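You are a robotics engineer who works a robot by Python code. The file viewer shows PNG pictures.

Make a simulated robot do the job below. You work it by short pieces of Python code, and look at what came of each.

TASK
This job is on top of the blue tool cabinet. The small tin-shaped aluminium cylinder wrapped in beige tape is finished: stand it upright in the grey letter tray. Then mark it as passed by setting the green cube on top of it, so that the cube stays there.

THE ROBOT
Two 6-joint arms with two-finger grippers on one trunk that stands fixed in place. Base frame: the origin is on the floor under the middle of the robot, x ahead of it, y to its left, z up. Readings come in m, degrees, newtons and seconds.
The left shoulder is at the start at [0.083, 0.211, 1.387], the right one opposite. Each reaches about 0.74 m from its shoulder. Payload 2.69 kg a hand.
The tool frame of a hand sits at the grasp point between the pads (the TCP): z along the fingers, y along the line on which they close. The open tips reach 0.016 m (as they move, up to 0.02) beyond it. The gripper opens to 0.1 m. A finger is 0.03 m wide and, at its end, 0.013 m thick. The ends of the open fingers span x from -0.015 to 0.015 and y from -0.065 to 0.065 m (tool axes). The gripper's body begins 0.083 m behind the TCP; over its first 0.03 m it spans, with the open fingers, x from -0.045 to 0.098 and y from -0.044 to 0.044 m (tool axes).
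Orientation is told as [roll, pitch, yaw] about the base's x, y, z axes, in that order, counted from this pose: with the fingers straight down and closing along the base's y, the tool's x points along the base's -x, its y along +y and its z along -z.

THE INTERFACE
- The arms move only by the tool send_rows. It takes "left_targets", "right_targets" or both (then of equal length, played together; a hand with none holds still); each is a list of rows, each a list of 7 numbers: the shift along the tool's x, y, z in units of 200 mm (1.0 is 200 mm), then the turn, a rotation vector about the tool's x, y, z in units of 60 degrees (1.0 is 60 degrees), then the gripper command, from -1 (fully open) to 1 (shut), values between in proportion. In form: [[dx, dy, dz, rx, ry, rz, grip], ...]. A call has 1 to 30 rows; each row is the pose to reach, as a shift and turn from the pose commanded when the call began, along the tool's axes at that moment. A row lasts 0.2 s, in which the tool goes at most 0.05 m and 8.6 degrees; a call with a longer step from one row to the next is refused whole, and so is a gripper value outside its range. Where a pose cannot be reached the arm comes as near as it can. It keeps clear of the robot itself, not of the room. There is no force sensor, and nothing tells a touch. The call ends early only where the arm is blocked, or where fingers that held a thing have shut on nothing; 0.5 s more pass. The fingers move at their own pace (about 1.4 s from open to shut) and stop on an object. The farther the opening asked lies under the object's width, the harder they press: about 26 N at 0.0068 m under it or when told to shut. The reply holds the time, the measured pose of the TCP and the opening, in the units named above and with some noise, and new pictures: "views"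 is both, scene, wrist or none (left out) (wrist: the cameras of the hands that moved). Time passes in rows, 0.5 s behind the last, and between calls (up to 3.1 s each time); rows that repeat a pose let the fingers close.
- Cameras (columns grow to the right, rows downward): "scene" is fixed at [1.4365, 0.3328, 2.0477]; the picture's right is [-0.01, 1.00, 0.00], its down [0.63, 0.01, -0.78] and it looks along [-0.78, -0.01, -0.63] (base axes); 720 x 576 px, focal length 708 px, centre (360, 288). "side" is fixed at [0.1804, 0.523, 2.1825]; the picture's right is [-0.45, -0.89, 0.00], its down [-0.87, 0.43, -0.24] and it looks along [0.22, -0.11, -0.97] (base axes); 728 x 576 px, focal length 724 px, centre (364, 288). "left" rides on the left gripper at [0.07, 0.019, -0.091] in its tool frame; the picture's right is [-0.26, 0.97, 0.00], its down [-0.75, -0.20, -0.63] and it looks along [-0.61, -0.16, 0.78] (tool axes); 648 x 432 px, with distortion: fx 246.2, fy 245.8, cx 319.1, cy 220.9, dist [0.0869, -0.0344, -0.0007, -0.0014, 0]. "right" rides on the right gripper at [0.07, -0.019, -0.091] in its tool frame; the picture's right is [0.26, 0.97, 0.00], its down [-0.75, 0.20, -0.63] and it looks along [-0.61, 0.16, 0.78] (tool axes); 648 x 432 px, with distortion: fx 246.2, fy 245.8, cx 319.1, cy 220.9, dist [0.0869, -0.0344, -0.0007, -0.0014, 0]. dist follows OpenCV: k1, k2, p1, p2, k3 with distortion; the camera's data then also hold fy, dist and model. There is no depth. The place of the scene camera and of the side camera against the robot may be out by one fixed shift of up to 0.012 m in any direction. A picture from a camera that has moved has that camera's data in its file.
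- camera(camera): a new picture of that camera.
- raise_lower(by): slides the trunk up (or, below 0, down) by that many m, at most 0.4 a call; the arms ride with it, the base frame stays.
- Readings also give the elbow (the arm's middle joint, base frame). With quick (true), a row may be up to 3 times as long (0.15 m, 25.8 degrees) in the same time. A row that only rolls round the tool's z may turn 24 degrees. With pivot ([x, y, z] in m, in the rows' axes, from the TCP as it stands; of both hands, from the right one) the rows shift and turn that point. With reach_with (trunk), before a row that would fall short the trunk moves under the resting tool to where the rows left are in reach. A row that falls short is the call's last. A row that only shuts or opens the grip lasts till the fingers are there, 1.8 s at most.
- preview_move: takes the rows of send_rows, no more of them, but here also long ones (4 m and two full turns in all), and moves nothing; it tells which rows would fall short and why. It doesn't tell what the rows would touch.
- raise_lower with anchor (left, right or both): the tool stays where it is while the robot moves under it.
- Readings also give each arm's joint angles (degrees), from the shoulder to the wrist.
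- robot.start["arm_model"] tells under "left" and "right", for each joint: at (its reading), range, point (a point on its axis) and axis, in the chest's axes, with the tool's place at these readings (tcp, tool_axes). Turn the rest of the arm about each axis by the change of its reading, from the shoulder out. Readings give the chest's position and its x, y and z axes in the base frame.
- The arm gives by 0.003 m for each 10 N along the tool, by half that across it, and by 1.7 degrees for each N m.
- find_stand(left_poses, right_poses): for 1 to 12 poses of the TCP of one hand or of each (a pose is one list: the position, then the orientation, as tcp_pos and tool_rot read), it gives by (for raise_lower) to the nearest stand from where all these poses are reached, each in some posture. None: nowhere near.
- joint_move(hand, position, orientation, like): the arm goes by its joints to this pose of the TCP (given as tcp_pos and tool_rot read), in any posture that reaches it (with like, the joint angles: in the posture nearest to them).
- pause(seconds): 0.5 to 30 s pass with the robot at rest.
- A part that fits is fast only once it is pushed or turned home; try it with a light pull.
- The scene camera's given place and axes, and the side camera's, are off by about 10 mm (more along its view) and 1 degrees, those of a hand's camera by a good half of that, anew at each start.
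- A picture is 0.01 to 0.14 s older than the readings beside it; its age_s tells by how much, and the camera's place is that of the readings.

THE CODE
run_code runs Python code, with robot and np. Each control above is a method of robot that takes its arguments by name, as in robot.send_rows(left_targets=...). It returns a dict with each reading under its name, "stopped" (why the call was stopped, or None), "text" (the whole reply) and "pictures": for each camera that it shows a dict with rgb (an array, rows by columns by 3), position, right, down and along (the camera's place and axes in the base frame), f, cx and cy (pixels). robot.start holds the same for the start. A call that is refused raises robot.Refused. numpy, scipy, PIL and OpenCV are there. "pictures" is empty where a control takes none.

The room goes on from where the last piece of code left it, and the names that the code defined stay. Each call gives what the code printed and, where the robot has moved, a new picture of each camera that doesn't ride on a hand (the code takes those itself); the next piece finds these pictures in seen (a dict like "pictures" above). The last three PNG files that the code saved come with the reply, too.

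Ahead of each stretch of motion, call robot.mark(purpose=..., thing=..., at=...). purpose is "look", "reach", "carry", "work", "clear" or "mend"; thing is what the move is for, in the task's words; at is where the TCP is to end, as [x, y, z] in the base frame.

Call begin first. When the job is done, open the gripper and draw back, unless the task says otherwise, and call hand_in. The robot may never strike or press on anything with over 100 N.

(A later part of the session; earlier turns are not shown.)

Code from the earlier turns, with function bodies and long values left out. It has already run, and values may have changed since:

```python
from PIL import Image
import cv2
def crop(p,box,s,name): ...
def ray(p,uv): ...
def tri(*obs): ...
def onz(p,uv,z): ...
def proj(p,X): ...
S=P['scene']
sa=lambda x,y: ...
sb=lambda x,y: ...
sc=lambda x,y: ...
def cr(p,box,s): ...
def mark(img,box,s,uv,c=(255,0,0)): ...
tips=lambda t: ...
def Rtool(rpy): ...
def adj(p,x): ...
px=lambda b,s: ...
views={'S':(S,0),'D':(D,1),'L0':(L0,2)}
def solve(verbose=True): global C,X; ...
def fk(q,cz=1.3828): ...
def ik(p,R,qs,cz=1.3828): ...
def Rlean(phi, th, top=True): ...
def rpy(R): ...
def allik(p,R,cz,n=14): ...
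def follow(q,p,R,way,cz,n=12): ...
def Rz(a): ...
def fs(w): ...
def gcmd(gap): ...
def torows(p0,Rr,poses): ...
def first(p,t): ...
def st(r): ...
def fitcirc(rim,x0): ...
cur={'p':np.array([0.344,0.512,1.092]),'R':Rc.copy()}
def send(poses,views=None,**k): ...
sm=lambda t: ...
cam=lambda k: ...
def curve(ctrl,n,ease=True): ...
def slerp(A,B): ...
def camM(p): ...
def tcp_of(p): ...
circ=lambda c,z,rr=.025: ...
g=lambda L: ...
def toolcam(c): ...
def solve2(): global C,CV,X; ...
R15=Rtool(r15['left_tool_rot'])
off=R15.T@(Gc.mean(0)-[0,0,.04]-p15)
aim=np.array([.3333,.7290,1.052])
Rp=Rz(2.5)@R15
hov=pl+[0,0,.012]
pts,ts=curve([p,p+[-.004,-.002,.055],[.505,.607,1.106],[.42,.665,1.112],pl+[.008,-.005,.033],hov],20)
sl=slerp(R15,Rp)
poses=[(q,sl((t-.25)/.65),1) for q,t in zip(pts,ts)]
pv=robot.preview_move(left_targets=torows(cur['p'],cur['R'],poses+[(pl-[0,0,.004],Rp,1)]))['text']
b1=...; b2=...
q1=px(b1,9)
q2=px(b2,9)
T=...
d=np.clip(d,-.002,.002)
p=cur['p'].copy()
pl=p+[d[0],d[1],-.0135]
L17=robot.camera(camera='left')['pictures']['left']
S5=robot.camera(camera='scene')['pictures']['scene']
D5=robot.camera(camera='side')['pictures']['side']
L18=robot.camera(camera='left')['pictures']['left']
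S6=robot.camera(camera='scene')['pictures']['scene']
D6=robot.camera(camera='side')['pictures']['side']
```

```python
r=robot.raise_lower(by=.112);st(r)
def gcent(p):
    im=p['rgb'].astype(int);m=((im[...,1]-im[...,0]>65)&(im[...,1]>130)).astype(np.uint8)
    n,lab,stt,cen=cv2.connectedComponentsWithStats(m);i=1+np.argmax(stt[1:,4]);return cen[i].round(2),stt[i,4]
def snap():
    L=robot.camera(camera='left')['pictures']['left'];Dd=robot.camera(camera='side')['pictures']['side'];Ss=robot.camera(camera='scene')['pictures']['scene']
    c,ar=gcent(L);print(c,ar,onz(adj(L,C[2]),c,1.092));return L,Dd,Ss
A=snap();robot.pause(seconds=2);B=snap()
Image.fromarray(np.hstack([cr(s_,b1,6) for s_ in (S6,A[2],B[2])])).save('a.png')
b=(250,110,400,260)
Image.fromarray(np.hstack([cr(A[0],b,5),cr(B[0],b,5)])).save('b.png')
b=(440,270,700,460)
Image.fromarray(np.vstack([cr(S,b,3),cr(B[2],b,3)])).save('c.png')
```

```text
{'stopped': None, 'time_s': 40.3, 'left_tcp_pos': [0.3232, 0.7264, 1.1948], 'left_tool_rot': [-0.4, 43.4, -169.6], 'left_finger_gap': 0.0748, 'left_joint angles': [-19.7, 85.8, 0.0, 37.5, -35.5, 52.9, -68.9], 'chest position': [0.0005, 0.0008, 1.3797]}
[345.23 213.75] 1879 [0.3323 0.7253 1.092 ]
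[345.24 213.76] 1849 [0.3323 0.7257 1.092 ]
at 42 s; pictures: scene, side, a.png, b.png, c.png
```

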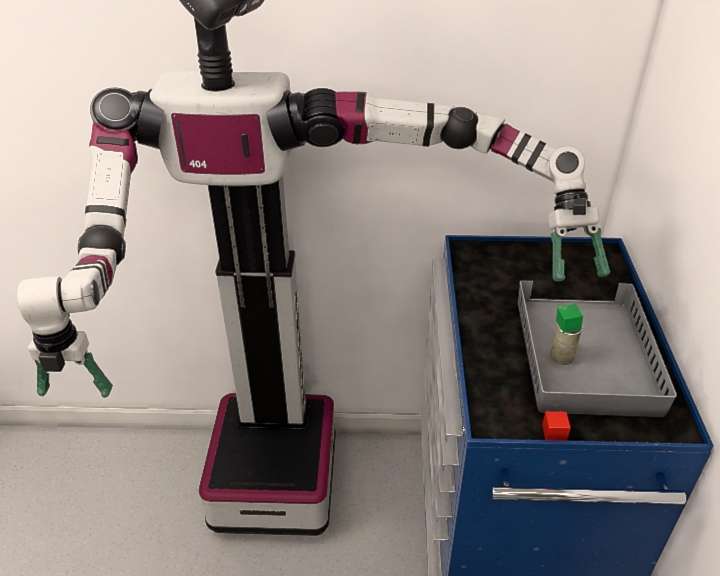

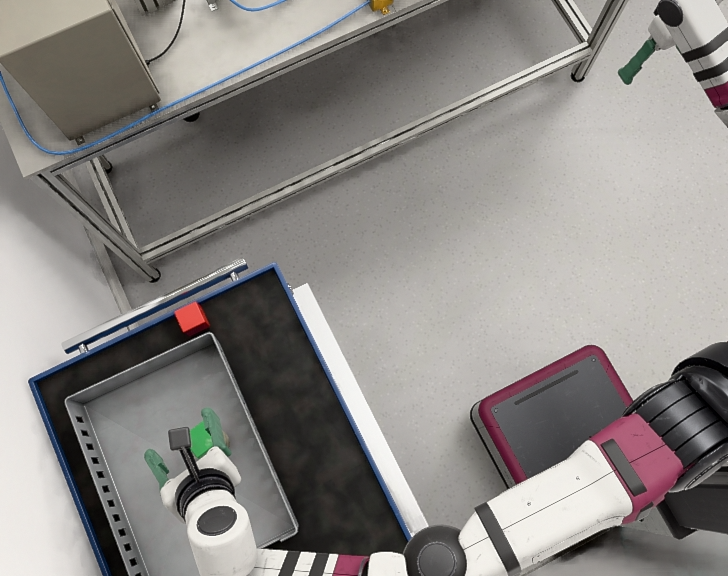

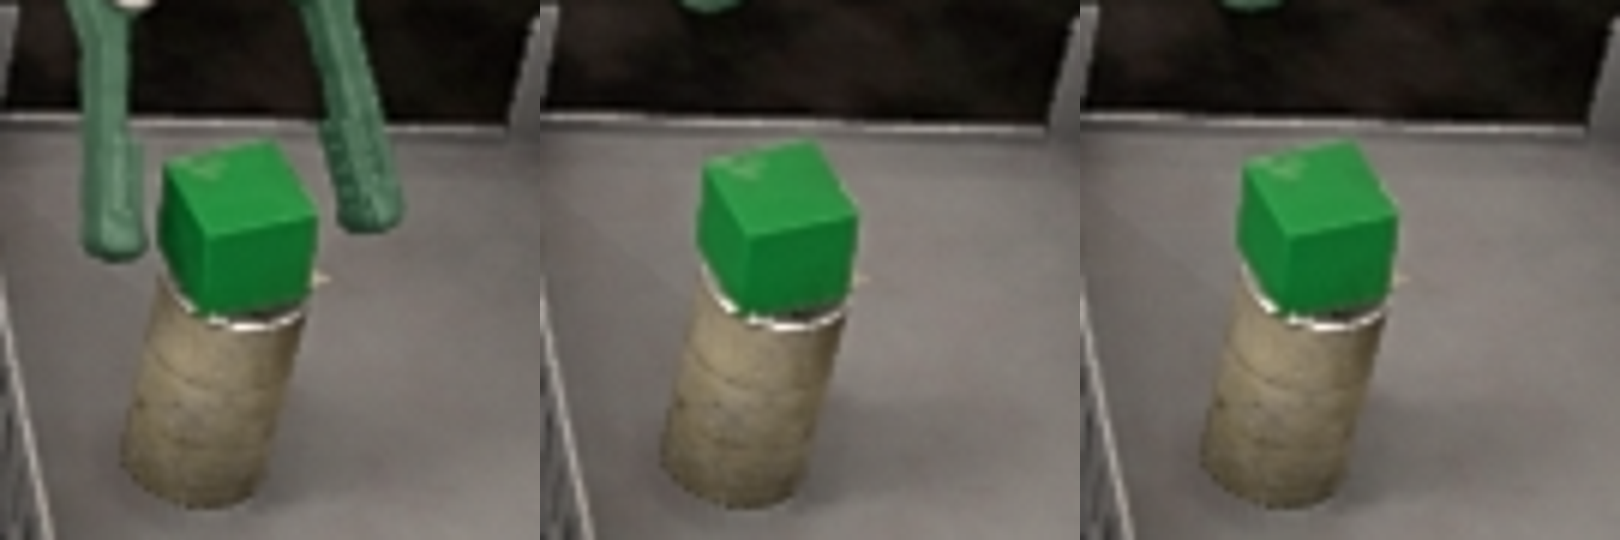

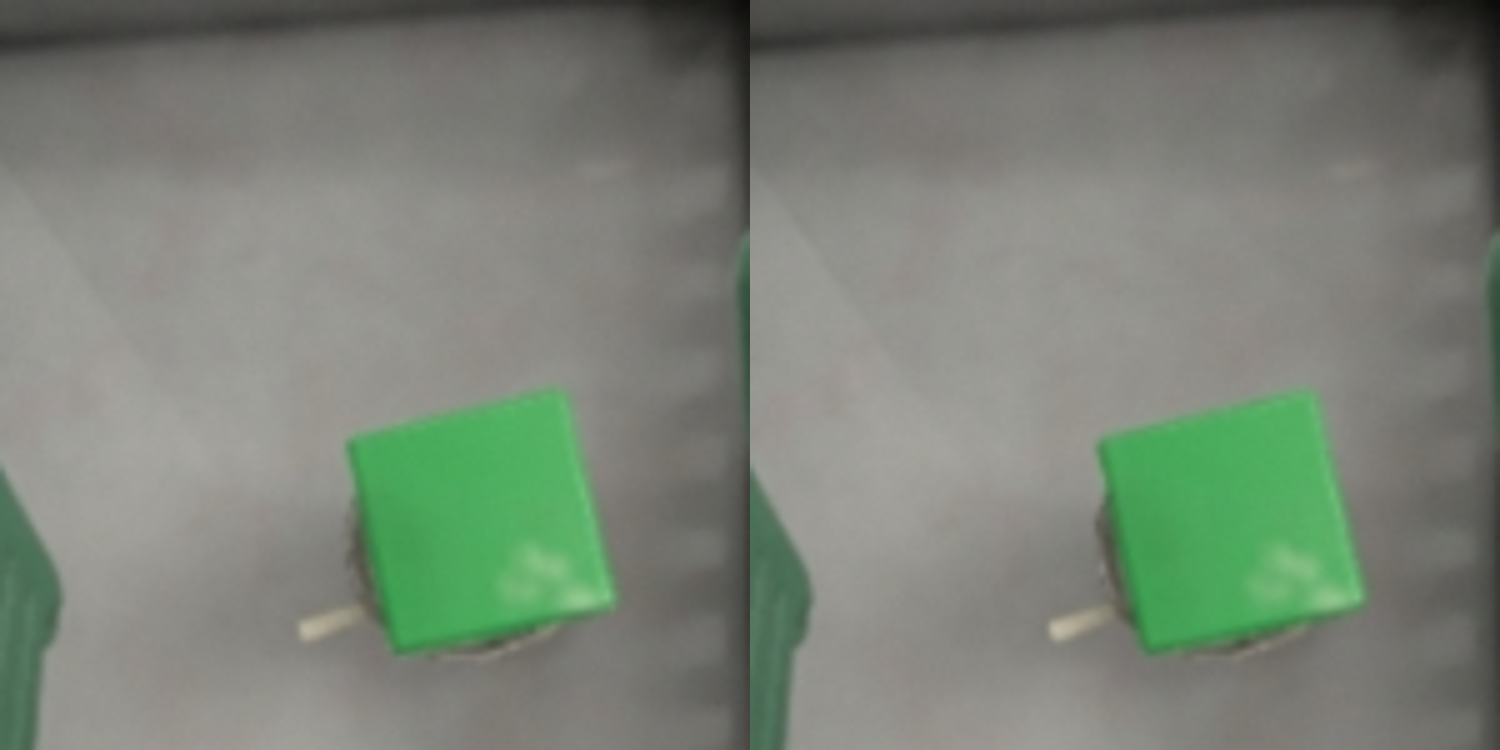

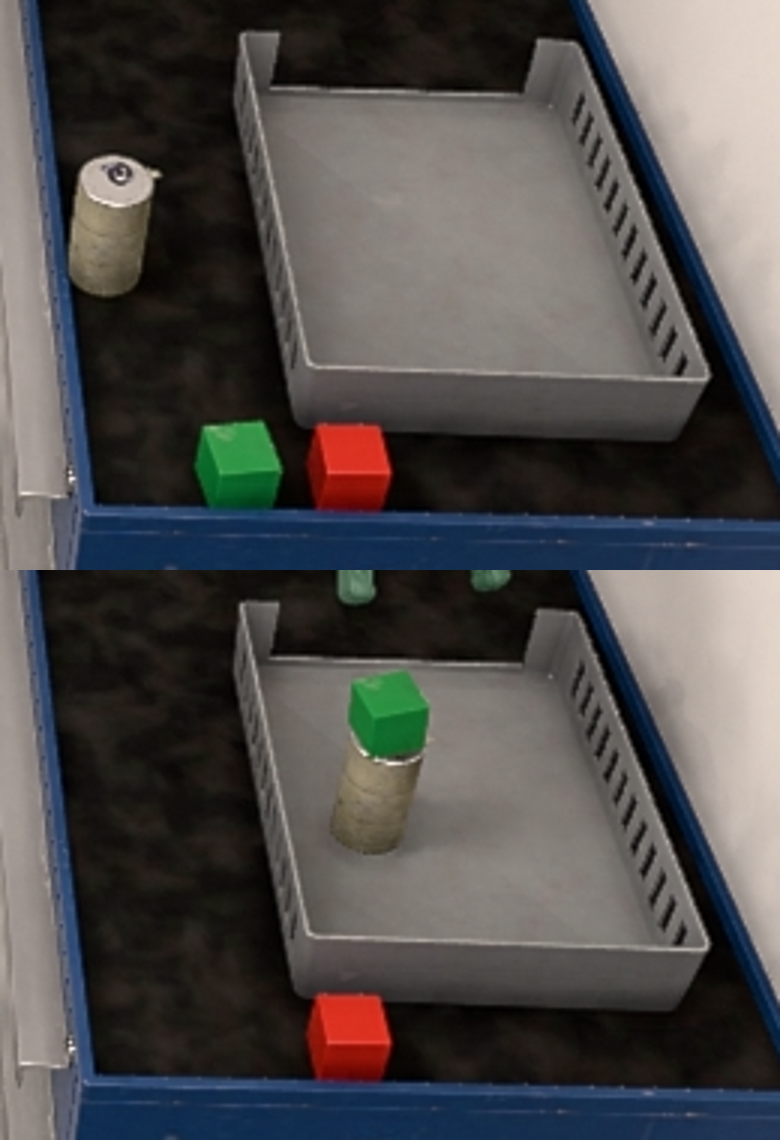

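Request:
hand_in()

```text
Handed in.
```

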